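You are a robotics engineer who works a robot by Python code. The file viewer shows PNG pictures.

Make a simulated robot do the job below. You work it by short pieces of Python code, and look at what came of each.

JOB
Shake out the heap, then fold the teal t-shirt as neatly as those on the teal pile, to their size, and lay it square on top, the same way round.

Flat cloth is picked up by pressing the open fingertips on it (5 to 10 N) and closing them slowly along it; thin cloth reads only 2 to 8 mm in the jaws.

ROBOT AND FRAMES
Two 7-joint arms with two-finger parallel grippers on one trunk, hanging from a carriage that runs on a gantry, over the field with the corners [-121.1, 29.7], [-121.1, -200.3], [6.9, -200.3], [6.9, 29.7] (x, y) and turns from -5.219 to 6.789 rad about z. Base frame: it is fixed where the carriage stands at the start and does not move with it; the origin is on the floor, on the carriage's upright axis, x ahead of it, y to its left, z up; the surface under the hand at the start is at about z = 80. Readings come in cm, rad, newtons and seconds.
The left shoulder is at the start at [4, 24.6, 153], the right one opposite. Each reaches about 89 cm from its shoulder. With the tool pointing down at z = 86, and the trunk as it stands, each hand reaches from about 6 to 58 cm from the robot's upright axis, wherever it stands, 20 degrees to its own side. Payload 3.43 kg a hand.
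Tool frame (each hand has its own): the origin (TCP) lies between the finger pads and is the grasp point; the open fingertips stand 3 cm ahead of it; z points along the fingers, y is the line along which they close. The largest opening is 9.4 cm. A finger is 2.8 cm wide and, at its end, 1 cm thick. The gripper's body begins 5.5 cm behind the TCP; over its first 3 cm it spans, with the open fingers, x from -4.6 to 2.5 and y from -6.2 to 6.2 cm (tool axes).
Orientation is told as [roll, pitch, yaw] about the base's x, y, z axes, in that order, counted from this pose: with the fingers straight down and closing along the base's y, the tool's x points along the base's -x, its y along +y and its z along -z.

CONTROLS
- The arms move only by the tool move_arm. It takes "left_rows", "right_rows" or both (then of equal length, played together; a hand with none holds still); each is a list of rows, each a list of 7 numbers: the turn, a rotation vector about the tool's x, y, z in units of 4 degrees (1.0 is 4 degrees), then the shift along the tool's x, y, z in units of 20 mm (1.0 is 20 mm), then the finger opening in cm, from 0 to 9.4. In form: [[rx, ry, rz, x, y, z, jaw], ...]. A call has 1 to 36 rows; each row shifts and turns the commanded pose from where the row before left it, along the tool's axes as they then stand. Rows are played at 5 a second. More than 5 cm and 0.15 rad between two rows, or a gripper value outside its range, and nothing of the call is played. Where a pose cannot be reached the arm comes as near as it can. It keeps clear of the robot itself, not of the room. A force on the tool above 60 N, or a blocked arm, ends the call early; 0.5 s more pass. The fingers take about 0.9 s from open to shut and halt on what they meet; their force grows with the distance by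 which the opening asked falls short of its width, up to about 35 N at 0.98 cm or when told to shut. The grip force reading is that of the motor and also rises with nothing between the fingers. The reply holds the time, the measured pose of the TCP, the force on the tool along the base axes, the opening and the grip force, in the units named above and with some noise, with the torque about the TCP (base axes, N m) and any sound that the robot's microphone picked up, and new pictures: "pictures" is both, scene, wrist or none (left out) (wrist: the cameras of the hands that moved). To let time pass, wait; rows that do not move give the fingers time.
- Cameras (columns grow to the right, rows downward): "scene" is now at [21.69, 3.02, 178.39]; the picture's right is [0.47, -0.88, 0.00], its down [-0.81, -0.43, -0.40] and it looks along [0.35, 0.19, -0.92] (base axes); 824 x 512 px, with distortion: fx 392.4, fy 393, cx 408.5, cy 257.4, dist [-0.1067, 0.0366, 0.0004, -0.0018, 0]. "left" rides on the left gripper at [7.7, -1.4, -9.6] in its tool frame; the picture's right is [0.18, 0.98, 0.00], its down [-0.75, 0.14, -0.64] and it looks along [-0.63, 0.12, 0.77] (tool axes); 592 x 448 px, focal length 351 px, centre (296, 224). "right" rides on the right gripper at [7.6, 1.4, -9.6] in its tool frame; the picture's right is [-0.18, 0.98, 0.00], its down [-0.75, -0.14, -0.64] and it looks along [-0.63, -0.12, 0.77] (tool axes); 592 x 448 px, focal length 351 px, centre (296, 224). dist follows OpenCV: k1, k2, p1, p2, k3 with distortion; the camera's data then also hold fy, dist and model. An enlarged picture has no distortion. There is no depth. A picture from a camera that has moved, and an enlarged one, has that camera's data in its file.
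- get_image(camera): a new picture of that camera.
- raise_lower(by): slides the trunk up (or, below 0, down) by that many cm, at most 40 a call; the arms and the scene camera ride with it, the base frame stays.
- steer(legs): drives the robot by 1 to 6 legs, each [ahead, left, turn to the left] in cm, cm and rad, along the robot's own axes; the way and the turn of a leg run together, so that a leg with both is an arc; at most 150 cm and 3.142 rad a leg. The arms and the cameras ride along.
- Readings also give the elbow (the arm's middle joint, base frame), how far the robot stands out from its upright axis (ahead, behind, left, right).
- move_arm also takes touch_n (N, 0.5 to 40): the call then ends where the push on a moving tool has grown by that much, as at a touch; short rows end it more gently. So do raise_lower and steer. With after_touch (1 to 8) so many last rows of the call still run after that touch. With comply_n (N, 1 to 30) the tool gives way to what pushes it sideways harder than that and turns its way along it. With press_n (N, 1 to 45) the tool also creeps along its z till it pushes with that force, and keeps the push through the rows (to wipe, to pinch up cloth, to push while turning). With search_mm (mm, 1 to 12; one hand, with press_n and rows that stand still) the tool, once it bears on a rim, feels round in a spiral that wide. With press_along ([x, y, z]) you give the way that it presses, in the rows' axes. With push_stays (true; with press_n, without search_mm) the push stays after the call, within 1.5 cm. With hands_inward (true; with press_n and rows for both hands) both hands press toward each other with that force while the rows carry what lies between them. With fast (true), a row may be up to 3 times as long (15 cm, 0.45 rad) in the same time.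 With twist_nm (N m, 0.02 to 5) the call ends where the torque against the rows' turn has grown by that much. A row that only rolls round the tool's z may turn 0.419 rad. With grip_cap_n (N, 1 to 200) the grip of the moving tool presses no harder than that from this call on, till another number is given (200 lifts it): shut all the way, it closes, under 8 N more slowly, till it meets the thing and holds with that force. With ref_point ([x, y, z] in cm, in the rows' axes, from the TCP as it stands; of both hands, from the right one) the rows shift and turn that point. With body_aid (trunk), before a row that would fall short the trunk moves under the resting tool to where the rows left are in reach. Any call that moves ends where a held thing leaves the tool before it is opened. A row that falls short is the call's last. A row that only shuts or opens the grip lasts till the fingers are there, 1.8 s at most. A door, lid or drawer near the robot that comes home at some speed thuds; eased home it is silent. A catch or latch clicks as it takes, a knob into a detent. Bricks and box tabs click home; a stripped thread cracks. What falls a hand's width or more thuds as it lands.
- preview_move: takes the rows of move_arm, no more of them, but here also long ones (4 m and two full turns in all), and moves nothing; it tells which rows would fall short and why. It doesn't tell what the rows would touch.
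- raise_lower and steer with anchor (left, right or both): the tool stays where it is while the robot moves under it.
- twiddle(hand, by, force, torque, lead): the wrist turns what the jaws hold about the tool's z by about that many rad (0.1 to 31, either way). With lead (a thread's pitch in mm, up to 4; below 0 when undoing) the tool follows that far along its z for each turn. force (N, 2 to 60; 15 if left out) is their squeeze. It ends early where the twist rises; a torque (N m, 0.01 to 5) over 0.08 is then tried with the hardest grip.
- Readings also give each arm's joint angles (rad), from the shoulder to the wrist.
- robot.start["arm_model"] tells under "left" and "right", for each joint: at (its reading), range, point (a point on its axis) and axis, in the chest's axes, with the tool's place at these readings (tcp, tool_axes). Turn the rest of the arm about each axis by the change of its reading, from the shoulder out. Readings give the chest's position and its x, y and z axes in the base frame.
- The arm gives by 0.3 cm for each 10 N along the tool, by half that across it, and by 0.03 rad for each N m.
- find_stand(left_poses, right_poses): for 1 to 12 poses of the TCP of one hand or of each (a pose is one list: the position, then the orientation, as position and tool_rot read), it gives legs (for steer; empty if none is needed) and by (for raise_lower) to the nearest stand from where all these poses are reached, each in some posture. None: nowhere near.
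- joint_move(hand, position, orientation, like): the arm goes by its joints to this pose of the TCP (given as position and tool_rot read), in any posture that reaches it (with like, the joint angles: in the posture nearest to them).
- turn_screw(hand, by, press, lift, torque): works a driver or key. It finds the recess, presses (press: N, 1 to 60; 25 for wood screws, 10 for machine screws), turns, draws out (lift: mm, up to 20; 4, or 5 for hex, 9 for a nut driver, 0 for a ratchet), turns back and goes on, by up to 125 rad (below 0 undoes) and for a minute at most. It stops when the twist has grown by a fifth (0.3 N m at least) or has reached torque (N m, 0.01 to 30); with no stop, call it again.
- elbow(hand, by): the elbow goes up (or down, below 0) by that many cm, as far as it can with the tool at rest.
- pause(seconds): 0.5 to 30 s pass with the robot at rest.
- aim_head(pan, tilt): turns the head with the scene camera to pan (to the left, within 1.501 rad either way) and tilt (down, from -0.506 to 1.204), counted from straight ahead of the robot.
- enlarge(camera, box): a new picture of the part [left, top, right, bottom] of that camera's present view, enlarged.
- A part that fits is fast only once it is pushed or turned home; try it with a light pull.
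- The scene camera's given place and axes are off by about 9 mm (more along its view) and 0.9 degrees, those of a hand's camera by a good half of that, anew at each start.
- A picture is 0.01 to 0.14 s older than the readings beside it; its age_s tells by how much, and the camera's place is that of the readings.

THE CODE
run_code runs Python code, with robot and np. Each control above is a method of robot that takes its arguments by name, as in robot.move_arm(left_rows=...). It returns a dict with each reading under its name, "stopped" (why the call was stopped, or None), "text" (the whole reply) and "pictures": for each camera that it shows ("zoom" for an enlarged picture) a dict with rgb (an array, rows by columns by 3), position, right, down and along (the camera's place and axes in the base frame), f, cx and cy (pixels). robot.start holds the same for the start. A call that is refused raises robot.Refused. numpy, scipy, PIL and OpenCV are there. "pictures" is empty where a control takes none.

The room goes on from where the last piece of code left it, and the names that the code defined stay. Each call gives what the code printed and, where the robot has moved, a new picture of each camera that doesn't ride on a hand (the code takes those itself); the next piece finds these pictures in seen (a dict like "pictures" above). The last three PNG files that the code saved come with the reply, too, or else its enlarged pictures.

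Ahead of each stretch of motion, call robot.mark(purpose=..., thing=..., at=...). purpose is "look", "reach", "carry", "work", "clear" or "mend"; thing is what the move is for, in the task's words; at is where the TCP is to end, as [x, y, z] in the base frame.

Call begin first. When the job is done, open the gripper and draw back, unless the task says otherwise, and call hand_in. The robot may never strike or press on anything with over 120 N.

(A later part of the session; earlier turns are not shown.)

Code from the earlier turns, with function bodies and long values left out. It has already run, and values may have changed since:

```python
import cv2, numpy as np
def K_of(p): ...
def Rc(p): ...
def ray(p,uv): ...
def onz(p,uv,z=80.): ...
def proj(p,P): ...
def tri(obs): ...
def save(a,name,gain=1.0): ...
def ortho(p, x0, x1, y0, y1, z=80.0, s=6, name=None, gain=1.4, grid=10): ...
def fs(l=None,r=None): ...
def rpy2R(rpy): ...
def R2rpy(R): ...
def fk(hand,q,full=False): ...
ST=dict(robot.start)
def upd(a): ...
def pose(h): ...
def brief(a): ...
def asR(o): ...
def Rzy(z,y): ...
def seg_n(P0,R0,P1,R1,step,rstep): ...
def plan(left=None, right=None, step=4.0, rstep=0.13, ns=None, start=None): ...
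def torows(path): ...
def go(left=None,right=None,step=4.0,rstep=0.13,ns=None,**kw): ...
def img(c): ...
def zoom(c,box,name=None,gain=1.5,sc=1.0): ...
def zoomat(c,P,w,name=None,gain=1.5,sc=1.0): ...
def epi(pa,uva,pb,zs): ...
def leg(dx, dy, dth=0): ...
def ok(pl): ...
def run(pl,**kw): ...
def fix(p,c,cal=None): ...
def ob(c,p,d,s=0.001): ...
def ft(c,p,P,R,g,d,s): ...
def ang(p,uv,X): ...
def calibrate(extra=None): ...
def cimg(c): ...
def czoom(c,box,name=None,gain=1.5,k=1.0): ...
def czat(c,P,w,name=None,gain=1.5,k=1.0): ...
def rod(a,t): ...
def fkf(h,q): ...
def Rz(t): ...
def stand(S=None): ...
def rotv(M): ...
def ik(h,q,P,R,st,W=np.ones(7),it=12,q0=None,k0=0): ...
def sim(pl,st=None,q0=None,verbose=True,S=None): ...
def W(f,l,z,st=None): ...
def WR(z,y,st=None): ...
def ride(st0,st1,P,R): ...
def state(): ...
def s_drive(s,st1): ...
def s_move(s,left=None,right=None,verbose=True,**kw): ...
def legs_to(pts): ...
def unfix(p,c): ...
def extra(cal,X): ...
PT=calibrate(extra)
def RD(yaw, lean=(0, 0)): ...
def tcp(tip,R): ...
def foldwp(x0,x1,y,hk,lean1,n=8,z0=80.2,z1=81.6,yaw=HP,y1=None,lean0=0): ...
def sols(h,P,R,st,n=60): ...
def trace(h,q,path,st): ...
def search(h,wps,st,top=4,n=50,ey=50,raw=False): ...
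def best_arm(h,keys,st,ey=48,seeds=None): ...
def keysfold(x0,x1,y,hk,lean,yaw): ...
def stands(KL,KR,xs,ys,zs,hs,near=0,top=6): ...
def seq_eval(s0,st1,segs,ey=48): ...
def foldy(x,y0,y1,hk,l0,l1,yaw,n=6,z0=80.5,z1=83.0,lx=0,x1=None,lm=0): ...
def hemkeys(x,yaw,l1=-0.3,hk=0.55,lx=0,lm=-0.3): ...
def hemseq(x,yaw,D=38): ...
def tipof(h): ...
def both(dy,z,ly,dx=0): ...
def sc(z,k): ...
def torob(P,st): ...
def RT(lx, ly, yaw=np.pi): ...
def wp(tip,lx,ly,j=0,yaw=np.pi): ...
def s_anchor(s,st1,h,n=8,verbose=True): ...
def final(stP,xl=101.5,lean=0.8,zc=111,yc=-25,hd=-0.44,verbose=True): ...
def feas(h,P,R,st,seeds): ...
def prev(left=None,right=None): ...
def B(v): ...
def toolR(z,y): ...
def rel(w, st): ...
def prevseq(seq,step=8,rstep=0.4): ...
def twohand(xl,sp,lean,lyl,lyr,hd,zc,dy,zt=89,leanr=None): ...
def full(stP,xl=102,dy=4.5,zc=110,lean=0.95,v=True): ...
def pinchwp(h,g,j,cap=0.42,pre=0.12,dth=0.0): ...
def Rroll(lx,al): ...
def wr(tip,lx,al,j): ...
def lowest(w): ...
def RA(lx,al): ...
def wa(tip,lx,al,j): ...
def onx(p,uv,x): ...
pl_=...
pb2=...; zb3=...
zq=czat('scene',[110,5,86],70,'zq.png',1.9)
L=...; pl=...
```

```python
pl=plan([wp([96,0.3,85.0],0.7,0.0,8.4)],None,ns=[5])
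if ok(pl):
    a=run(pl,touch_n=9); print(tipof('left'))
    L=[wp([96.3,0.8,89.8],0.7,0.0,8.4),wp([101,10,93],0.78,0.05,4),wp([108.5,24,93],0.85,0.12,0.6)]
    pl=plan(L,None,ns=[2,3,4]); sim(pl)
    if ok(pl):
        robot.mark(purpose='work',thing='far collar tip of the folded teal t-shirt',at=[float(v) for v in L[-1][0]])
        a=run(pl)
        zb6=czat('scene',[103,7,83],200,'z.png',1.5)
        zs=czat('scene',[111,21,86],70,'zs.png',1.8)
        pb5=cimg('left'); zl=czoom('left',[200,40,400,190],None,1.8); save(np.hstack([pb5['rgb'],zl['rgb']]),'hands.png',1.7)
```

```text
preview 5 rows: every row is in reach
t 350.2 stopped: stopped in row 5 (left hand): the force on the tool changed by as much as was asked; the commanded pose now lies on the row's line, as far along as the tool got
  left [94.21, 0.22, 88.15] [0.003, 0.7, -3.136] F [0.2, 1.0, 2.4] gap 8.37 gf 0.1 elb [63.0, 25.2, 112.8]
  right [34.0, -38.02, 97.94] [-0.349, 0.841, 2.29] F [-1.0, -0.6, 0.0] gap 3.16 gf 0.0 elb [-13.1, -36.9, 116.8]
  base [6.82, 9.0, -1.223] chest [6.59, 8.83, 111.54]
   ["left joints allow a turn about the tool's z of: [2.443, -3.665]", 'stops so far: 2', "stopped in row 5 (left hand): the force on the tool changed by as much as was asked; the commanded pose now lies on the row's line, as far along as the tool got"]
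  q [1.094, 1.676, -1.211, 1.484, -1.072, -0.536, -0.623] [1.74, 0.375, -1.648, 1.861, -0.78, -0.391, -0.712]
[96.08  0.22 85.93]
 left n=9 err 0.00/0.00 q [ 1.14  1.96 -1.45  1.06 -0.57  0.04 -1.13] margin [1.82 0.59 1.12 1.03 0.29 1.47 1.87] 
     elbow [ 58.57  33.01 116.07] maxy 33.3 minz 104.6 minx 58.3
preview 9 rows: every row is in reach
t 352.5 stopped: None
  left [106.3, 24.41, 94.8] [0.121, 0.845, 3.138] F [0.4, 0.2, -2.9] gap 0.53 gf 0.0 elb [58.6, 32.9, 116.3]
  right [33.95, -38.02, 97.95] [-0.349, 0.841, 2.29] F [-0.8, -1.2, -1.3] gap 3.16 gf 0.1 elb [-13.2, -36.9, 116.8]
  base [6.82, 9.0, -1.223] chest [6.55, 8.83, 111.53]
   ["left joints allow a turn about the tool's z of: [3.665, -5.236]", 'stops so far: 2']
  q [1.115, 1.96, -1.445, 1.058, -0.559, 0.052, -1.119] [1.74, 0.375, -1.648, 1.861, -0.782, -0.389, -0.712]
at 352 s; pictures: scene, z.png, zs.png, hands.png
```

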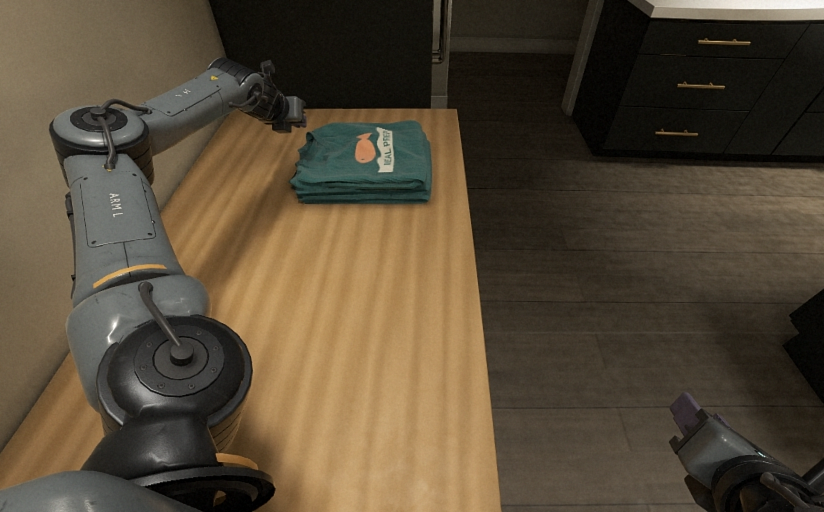

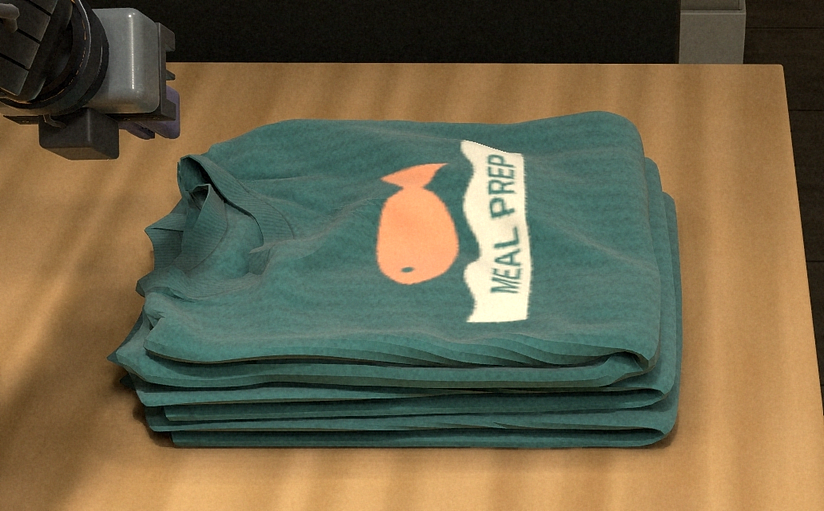

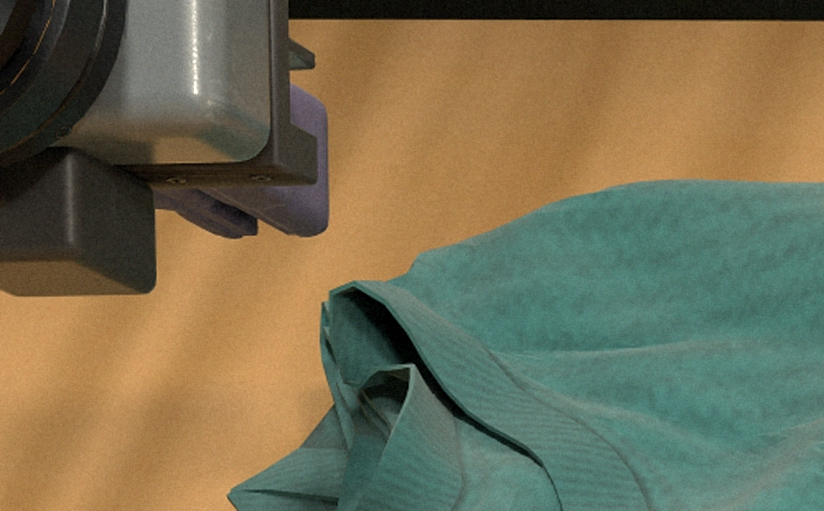

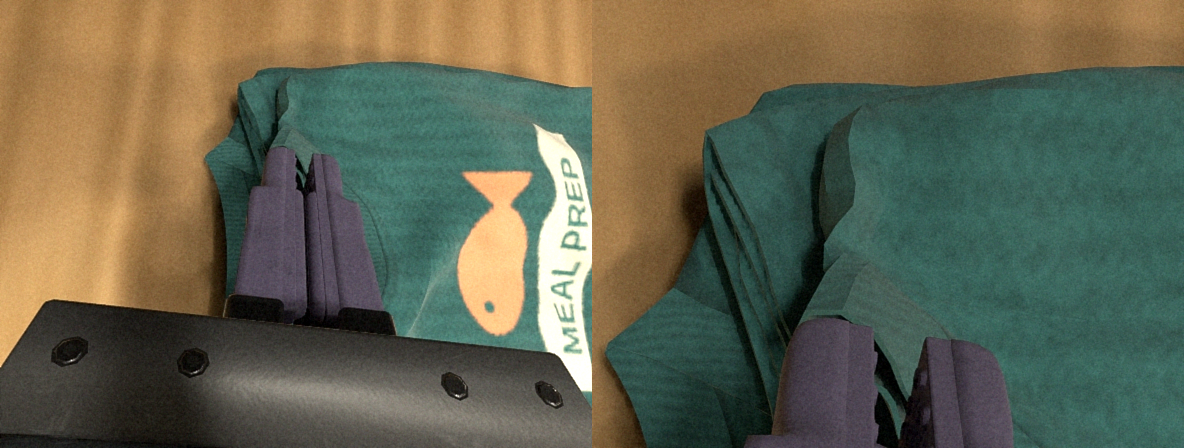

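```python
for n,a_,b_ in [('tip',(352,281),(248,313)),('seam base',(397,279),(276,260)),('shoulder corner',(420,253),(268,108)),('hem corner',(323,303),(117,131))]:
    print(n,tri([(zs,a_),(zl,b_)]))
for n,a_,b_ in [('tail top',(381,179),(462,171)),('tail bottom',(448,164),(531,172)),('eye',(407,270),(490,307)),('banner far top',(462,141),(534,125))]:
    print(n,tri([(zb6,a_),(pb5,b_)]))
for z in (86,87,88): print(z,'band kink',onz(zs,(412,365),z)[0].round(1),'ridge',onz(zb6,(480,144),z)[0].round(1))
ortho(pb5,98,126,0,32,85.3,22,'or.png',1.7,2)
```

```text
tip (array([111.74,  23.88,  87.99]), [0.0, 0.0])
seam base (array([113.19,  23.25,  87.22]), [0.02, 0.02])
shoulder corner (array([117.02,  23.49,  85.89]), [0.28, 0.28])
hem corner (array([117.08,  26.39,  84.32]), [0.03, 0.03])
tail top (array([112.  ,  11.32,  86.18]), [0.07, 0.07])
tail bottom (array([112.07,   6.78,  87.25]), [0.05, 0.05])
eye (array([102.96,   8.74,  85.16]), [0.04, 0.04])
banner far top (array([115.54,   6.11,  87.04]), [0.14, 0.14])
86 band kink [111.4  22.8  86. ] ridge [116.7   5.1  86. ]
87 band kink [109.8  22.3  87. ] ridge [115.    4.9  87. ]
88 band kink [108.1  21.8  88. ] ridge [113.2   4.7  88. ]
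at 352 s; pictures: or.png
```

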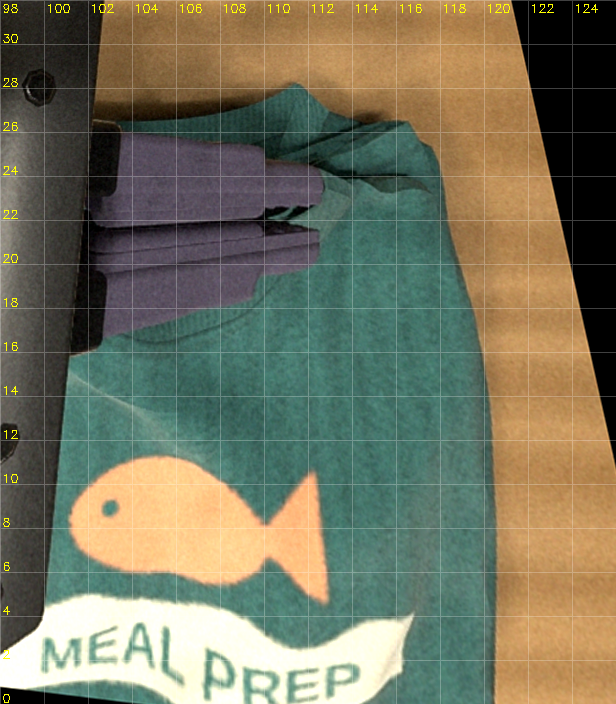

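```python
L=[wp([112.2,22.6,90.0],0.87,0.05,0.6)]; L2=[wp([112.3,23.9,85.3],0.87,0.05,0.6)]; print([lowest(w) for w in L2])
pl=plan(L,None,ns=[3]); sim(pl)
if ok(pl):
    robot.mark(purpose='work',thing='far collar tip of the folded teal t-shirt',at=[float(v) for v in L2[-1][0]])
    a=run(pl)
    pl=plan(L2,None,ns=[5])
    if ok(pl):
        a=run(pl,touch_n=9); print(tipof('left'))
        t=tipof('left')
        L=[wp([t[0]-0.3,t[1]+0.6,t[2]+3.5],0.87,0.05,0.6),wp([102,24,97],0.8,0.08,3),wp([96,14,104],0.65,0.05,5)]
        pl=plan(L,None,ns=[2,4,4]); sim(pl)
        if ok(pl):
            robot.mark(purpose='clear',thing='folded teal t-shirt on the pile',at=[float(v) for v in L[-1][0]])
            a=run(pl)
            zb7=czat('scene',[103,7,83],200,'z.png',1.5)
            pb6=cimg('left'); save(pb6['rgb'],'hands.png',1.5)
            ortho(pb6,86,126,-12,32,85.3,18,'or.png',1.6,5)
```

```text
[array([103.2,  30.5,  87. ])]
 left n=3 err 0.00/0.00 q [ 1.08  1.78 -1.45  0.84 -0.53  0.02 -1.13] margin [1.86 0.66 1.11 0.8  0.92 1.97 1.87] 
     elbow [ 61.68  28.13 113.72] maxy 31.5 minz 104.1 minx 59.6
preview 3 rows: every row is in reach
t 353.5 stopped: None
  left [110.02, 22.66, 91.76] [0.044, 0.869, 3.138] F [-0.4, 1.2, -0.1] gap 0.53 gf 0.0 elb [61.7, 28.0, 113.7]
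  right [33.93, -38.03, 97.94] [-0.349, 0.841, 2.292] F [-1.1, -0.1, -0.6] gap 3.16 gf 0.1 elb [-13.1, -36.91, 116.8]
  base [6.81, 9.0, -1.223] chest [6.53, 8.82, 111.53]
   ["left joints allow a turn about the tool's z of: [3.665, -5.236]", 'stops so far: 2']
  q [1.07, 1.773, -1.447, 0.833, -0.527, 0.014, -1.126] [1.74, 0.375, -1.648, 1.861, -0.782, -0.391, -0.712]
preview 5 rows: every row is in reach
t 356.4 stopped: stopped in row 5 (left hand): the force on the tool changed by as much as was asked; the commanded pose now lies on the row's line, as far along as the tool got
  left [110.2, 23.95, 87.71] [0.066, 0.88, -3.131] F [1.2, 0.2, 3.2] gap 0.53 gf 0.4 elb [62.1, 27.4, 112.6]
  right [33.99, -38.03, 97.95] [-0.349, 0.841, 2.29] F [-0.5, -0.3, -0.1] gap 3.16 gf 0.0 elb [-13.1, -36.91, 116.8]
  base [6.82, 9.0, -1.223] chest [6.59, 8.82, 111.52]
   ["left joints allow a turn about the tool's z of: [3.491, -5.236]", 'stops so far: 2', "stopped in row 5 (left hand): the force on the tool changed by as much as was asked; the commanded pose now lies on the row's line, as far along as the tool got"]
  q [1.058, 1.74, -1.651, 0.798, -0.349, 0.082, -0.981] [1.74, 0.375, -1.648, 1.861, -0.782, -0.389, -0.712]
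[112.43  23.78  85.87]
 left n=10 err 0.00/0.00 q [ 0.86  2.1  -0.81  1.49 -1.21 -0.09 -0.81] margin [1.89 0.4  0.99 0.78 0.26 1.91 1.92] 
     elbow [ 56.32  33.22 122.95] maxy 36.8 minz 101.6 minx 54.4
preview 10 rows: every row is in reach
t 358.9 stopped: None
  left [94.23, 13.92, 106.2] [0.035, 0.647, 3.14] F [2.2, 0.7, -1.7] gap 5.02 gf 0.1 elb [56.5, 32.8, 123.2]
  right [33.94, -38.01, 97.93] [-0.349, 0.841, 2.292] F [-0.2, -0.9, -0.9] gap 3.16 gf 0.1 elb [-13.1, -36.91, 116.8]
  base [6.82, 9.0, -1.223] chest [6.53, 8.83, 111.53]
   ["left joints allow a turn about the tool's z of: [2.793, -3.84]", 'stops so far: 2']
  q [0.829, 2.091, -0.794, 1.484, -1.21, -0.094, -0.794] [1.74, 0.375, -1.648, 1.861, -0.782, -0.391, -0.712]
at 359 s; pictures: scene, z.png, hands.png, or.png
```

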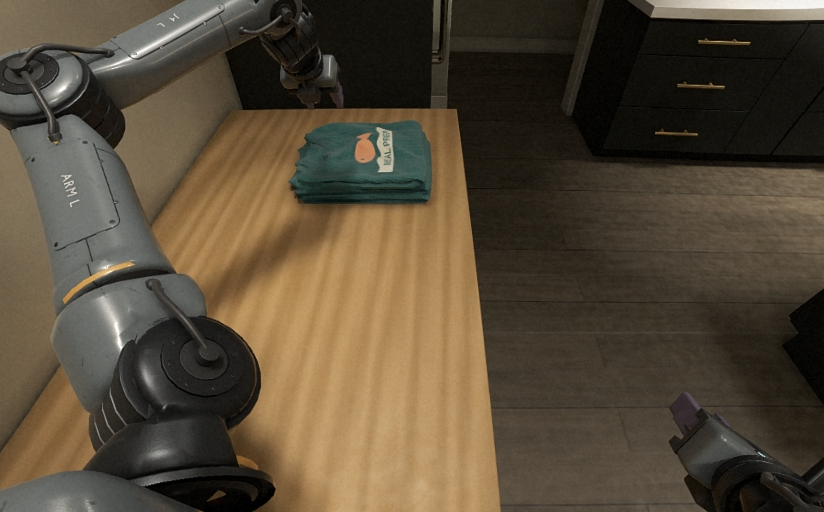

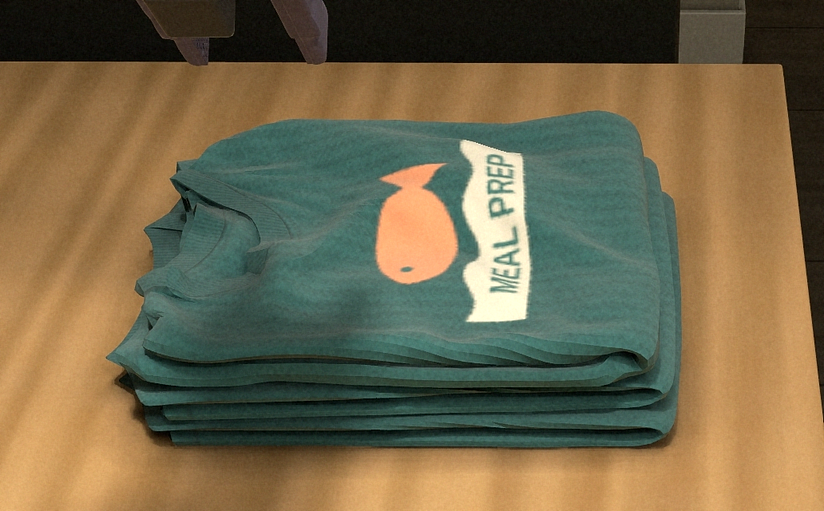

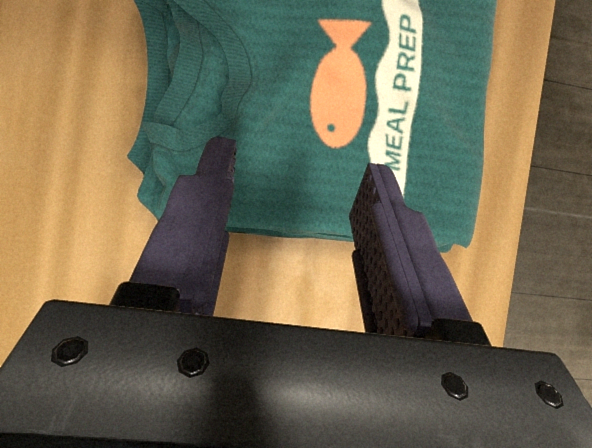

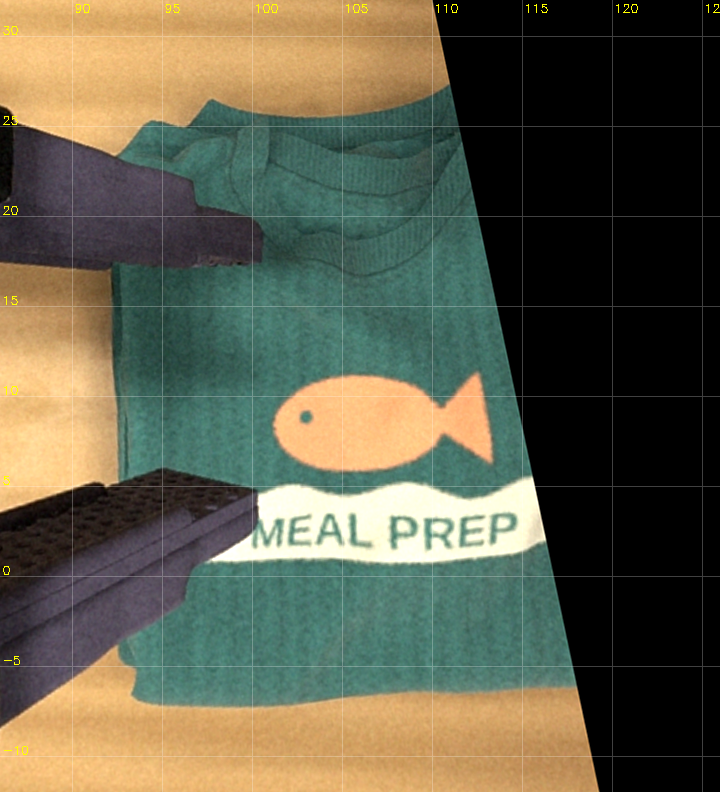

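```python
zc_=czat('scene',[105,9,84],170,'z.png',1.6); ph=cimg('left')
P=lambda uv,z: onz(ph,uv,z)[0].round(1).tolist()
print('fold edge',P((482,200),84.6),P((486,100),84.6),P((496,5),84.6))
print('near edge',P((240,234),84.6),P((345,240),84.6))
print('near collar tip',P((146,124),86),'pile collar tip',P((127,158),83.2))
print('far edge (last close view)',[onz(pb5,uv,85.3)[0].round(1).tolist() for uv in[(300,68),(400,62),(590,88)]])
print('pile tips, earlier and later views',onz(pl_,(185,135),83.2)[0].round(1),onz(pb5,(203,159),83.2)[0].round(1))
print(PT)
czoom('left',[110,0,290,135],'zl.png',1.7)
print(ST['left_finger_gap'],ST['right_finger_gap'],tipof('left'),tipof('right'))
```

```text
fold edge [98.4, -8.2, 84.6] [108.5, -7.0, 84.6] [118.0, -6.7, 84.6]
near edge [92.0, 16.0, 84.6] [92.6, 5.8, 84.6]
near collar tip [100.6, 25.0, 86.0] pile collar tip [97.7, 27.1, 83.2]
far edge (last close view) [[118.3, 22.5, 85.3], [120.0, 15.2, 85.3], [120.7, -1.9, 85.3]]
pile tips, earlier and later views [112.3  28.2  83.2] [112.1  28.4  83.2]
{'BL': array([96.74,  1.44, 83.11]), 'BR': array([116.02,   2.23,  83.15]), 'C1': array([97.7 , 27.46, 81.82]), 'C2': array([112.53,  28.37,  81.61]), 'T1': array([111.55,  11.67,  83.26]), 'T2': array([111.96,   6.98,  83.16]), 'TL': array([96.59,  5.02, 83.23]), 'eye': array([102.04,   9.37,  83.19]), 'hA': array([19.71, 50.52, 80.91]), 'hB': array([67.41, 52.23, 80.02]), 'tc': array([  0.99, -17.25,  80.  ]), 'tw': array([ 1.12, 58.14, 80.07])}
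5.02 3.16 [ 95.98  13.82 103.89] [ 36.03 -38.88  96.11]
at 359 s; pictures: z.png, zl.png
```

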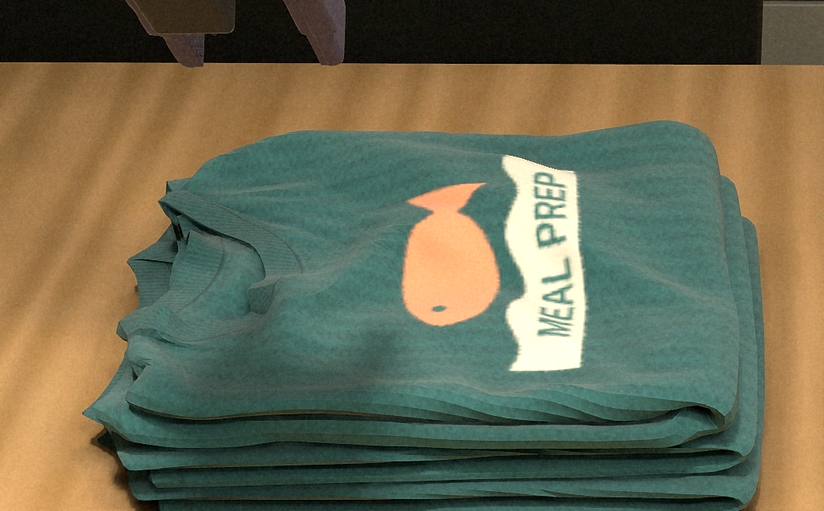

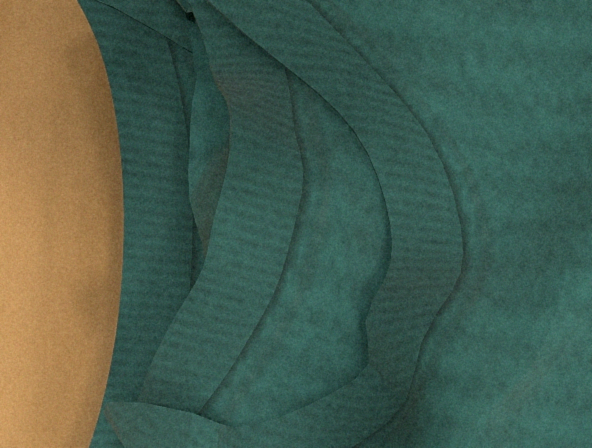

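Request:
hand_in()

```text
Handed in.
```

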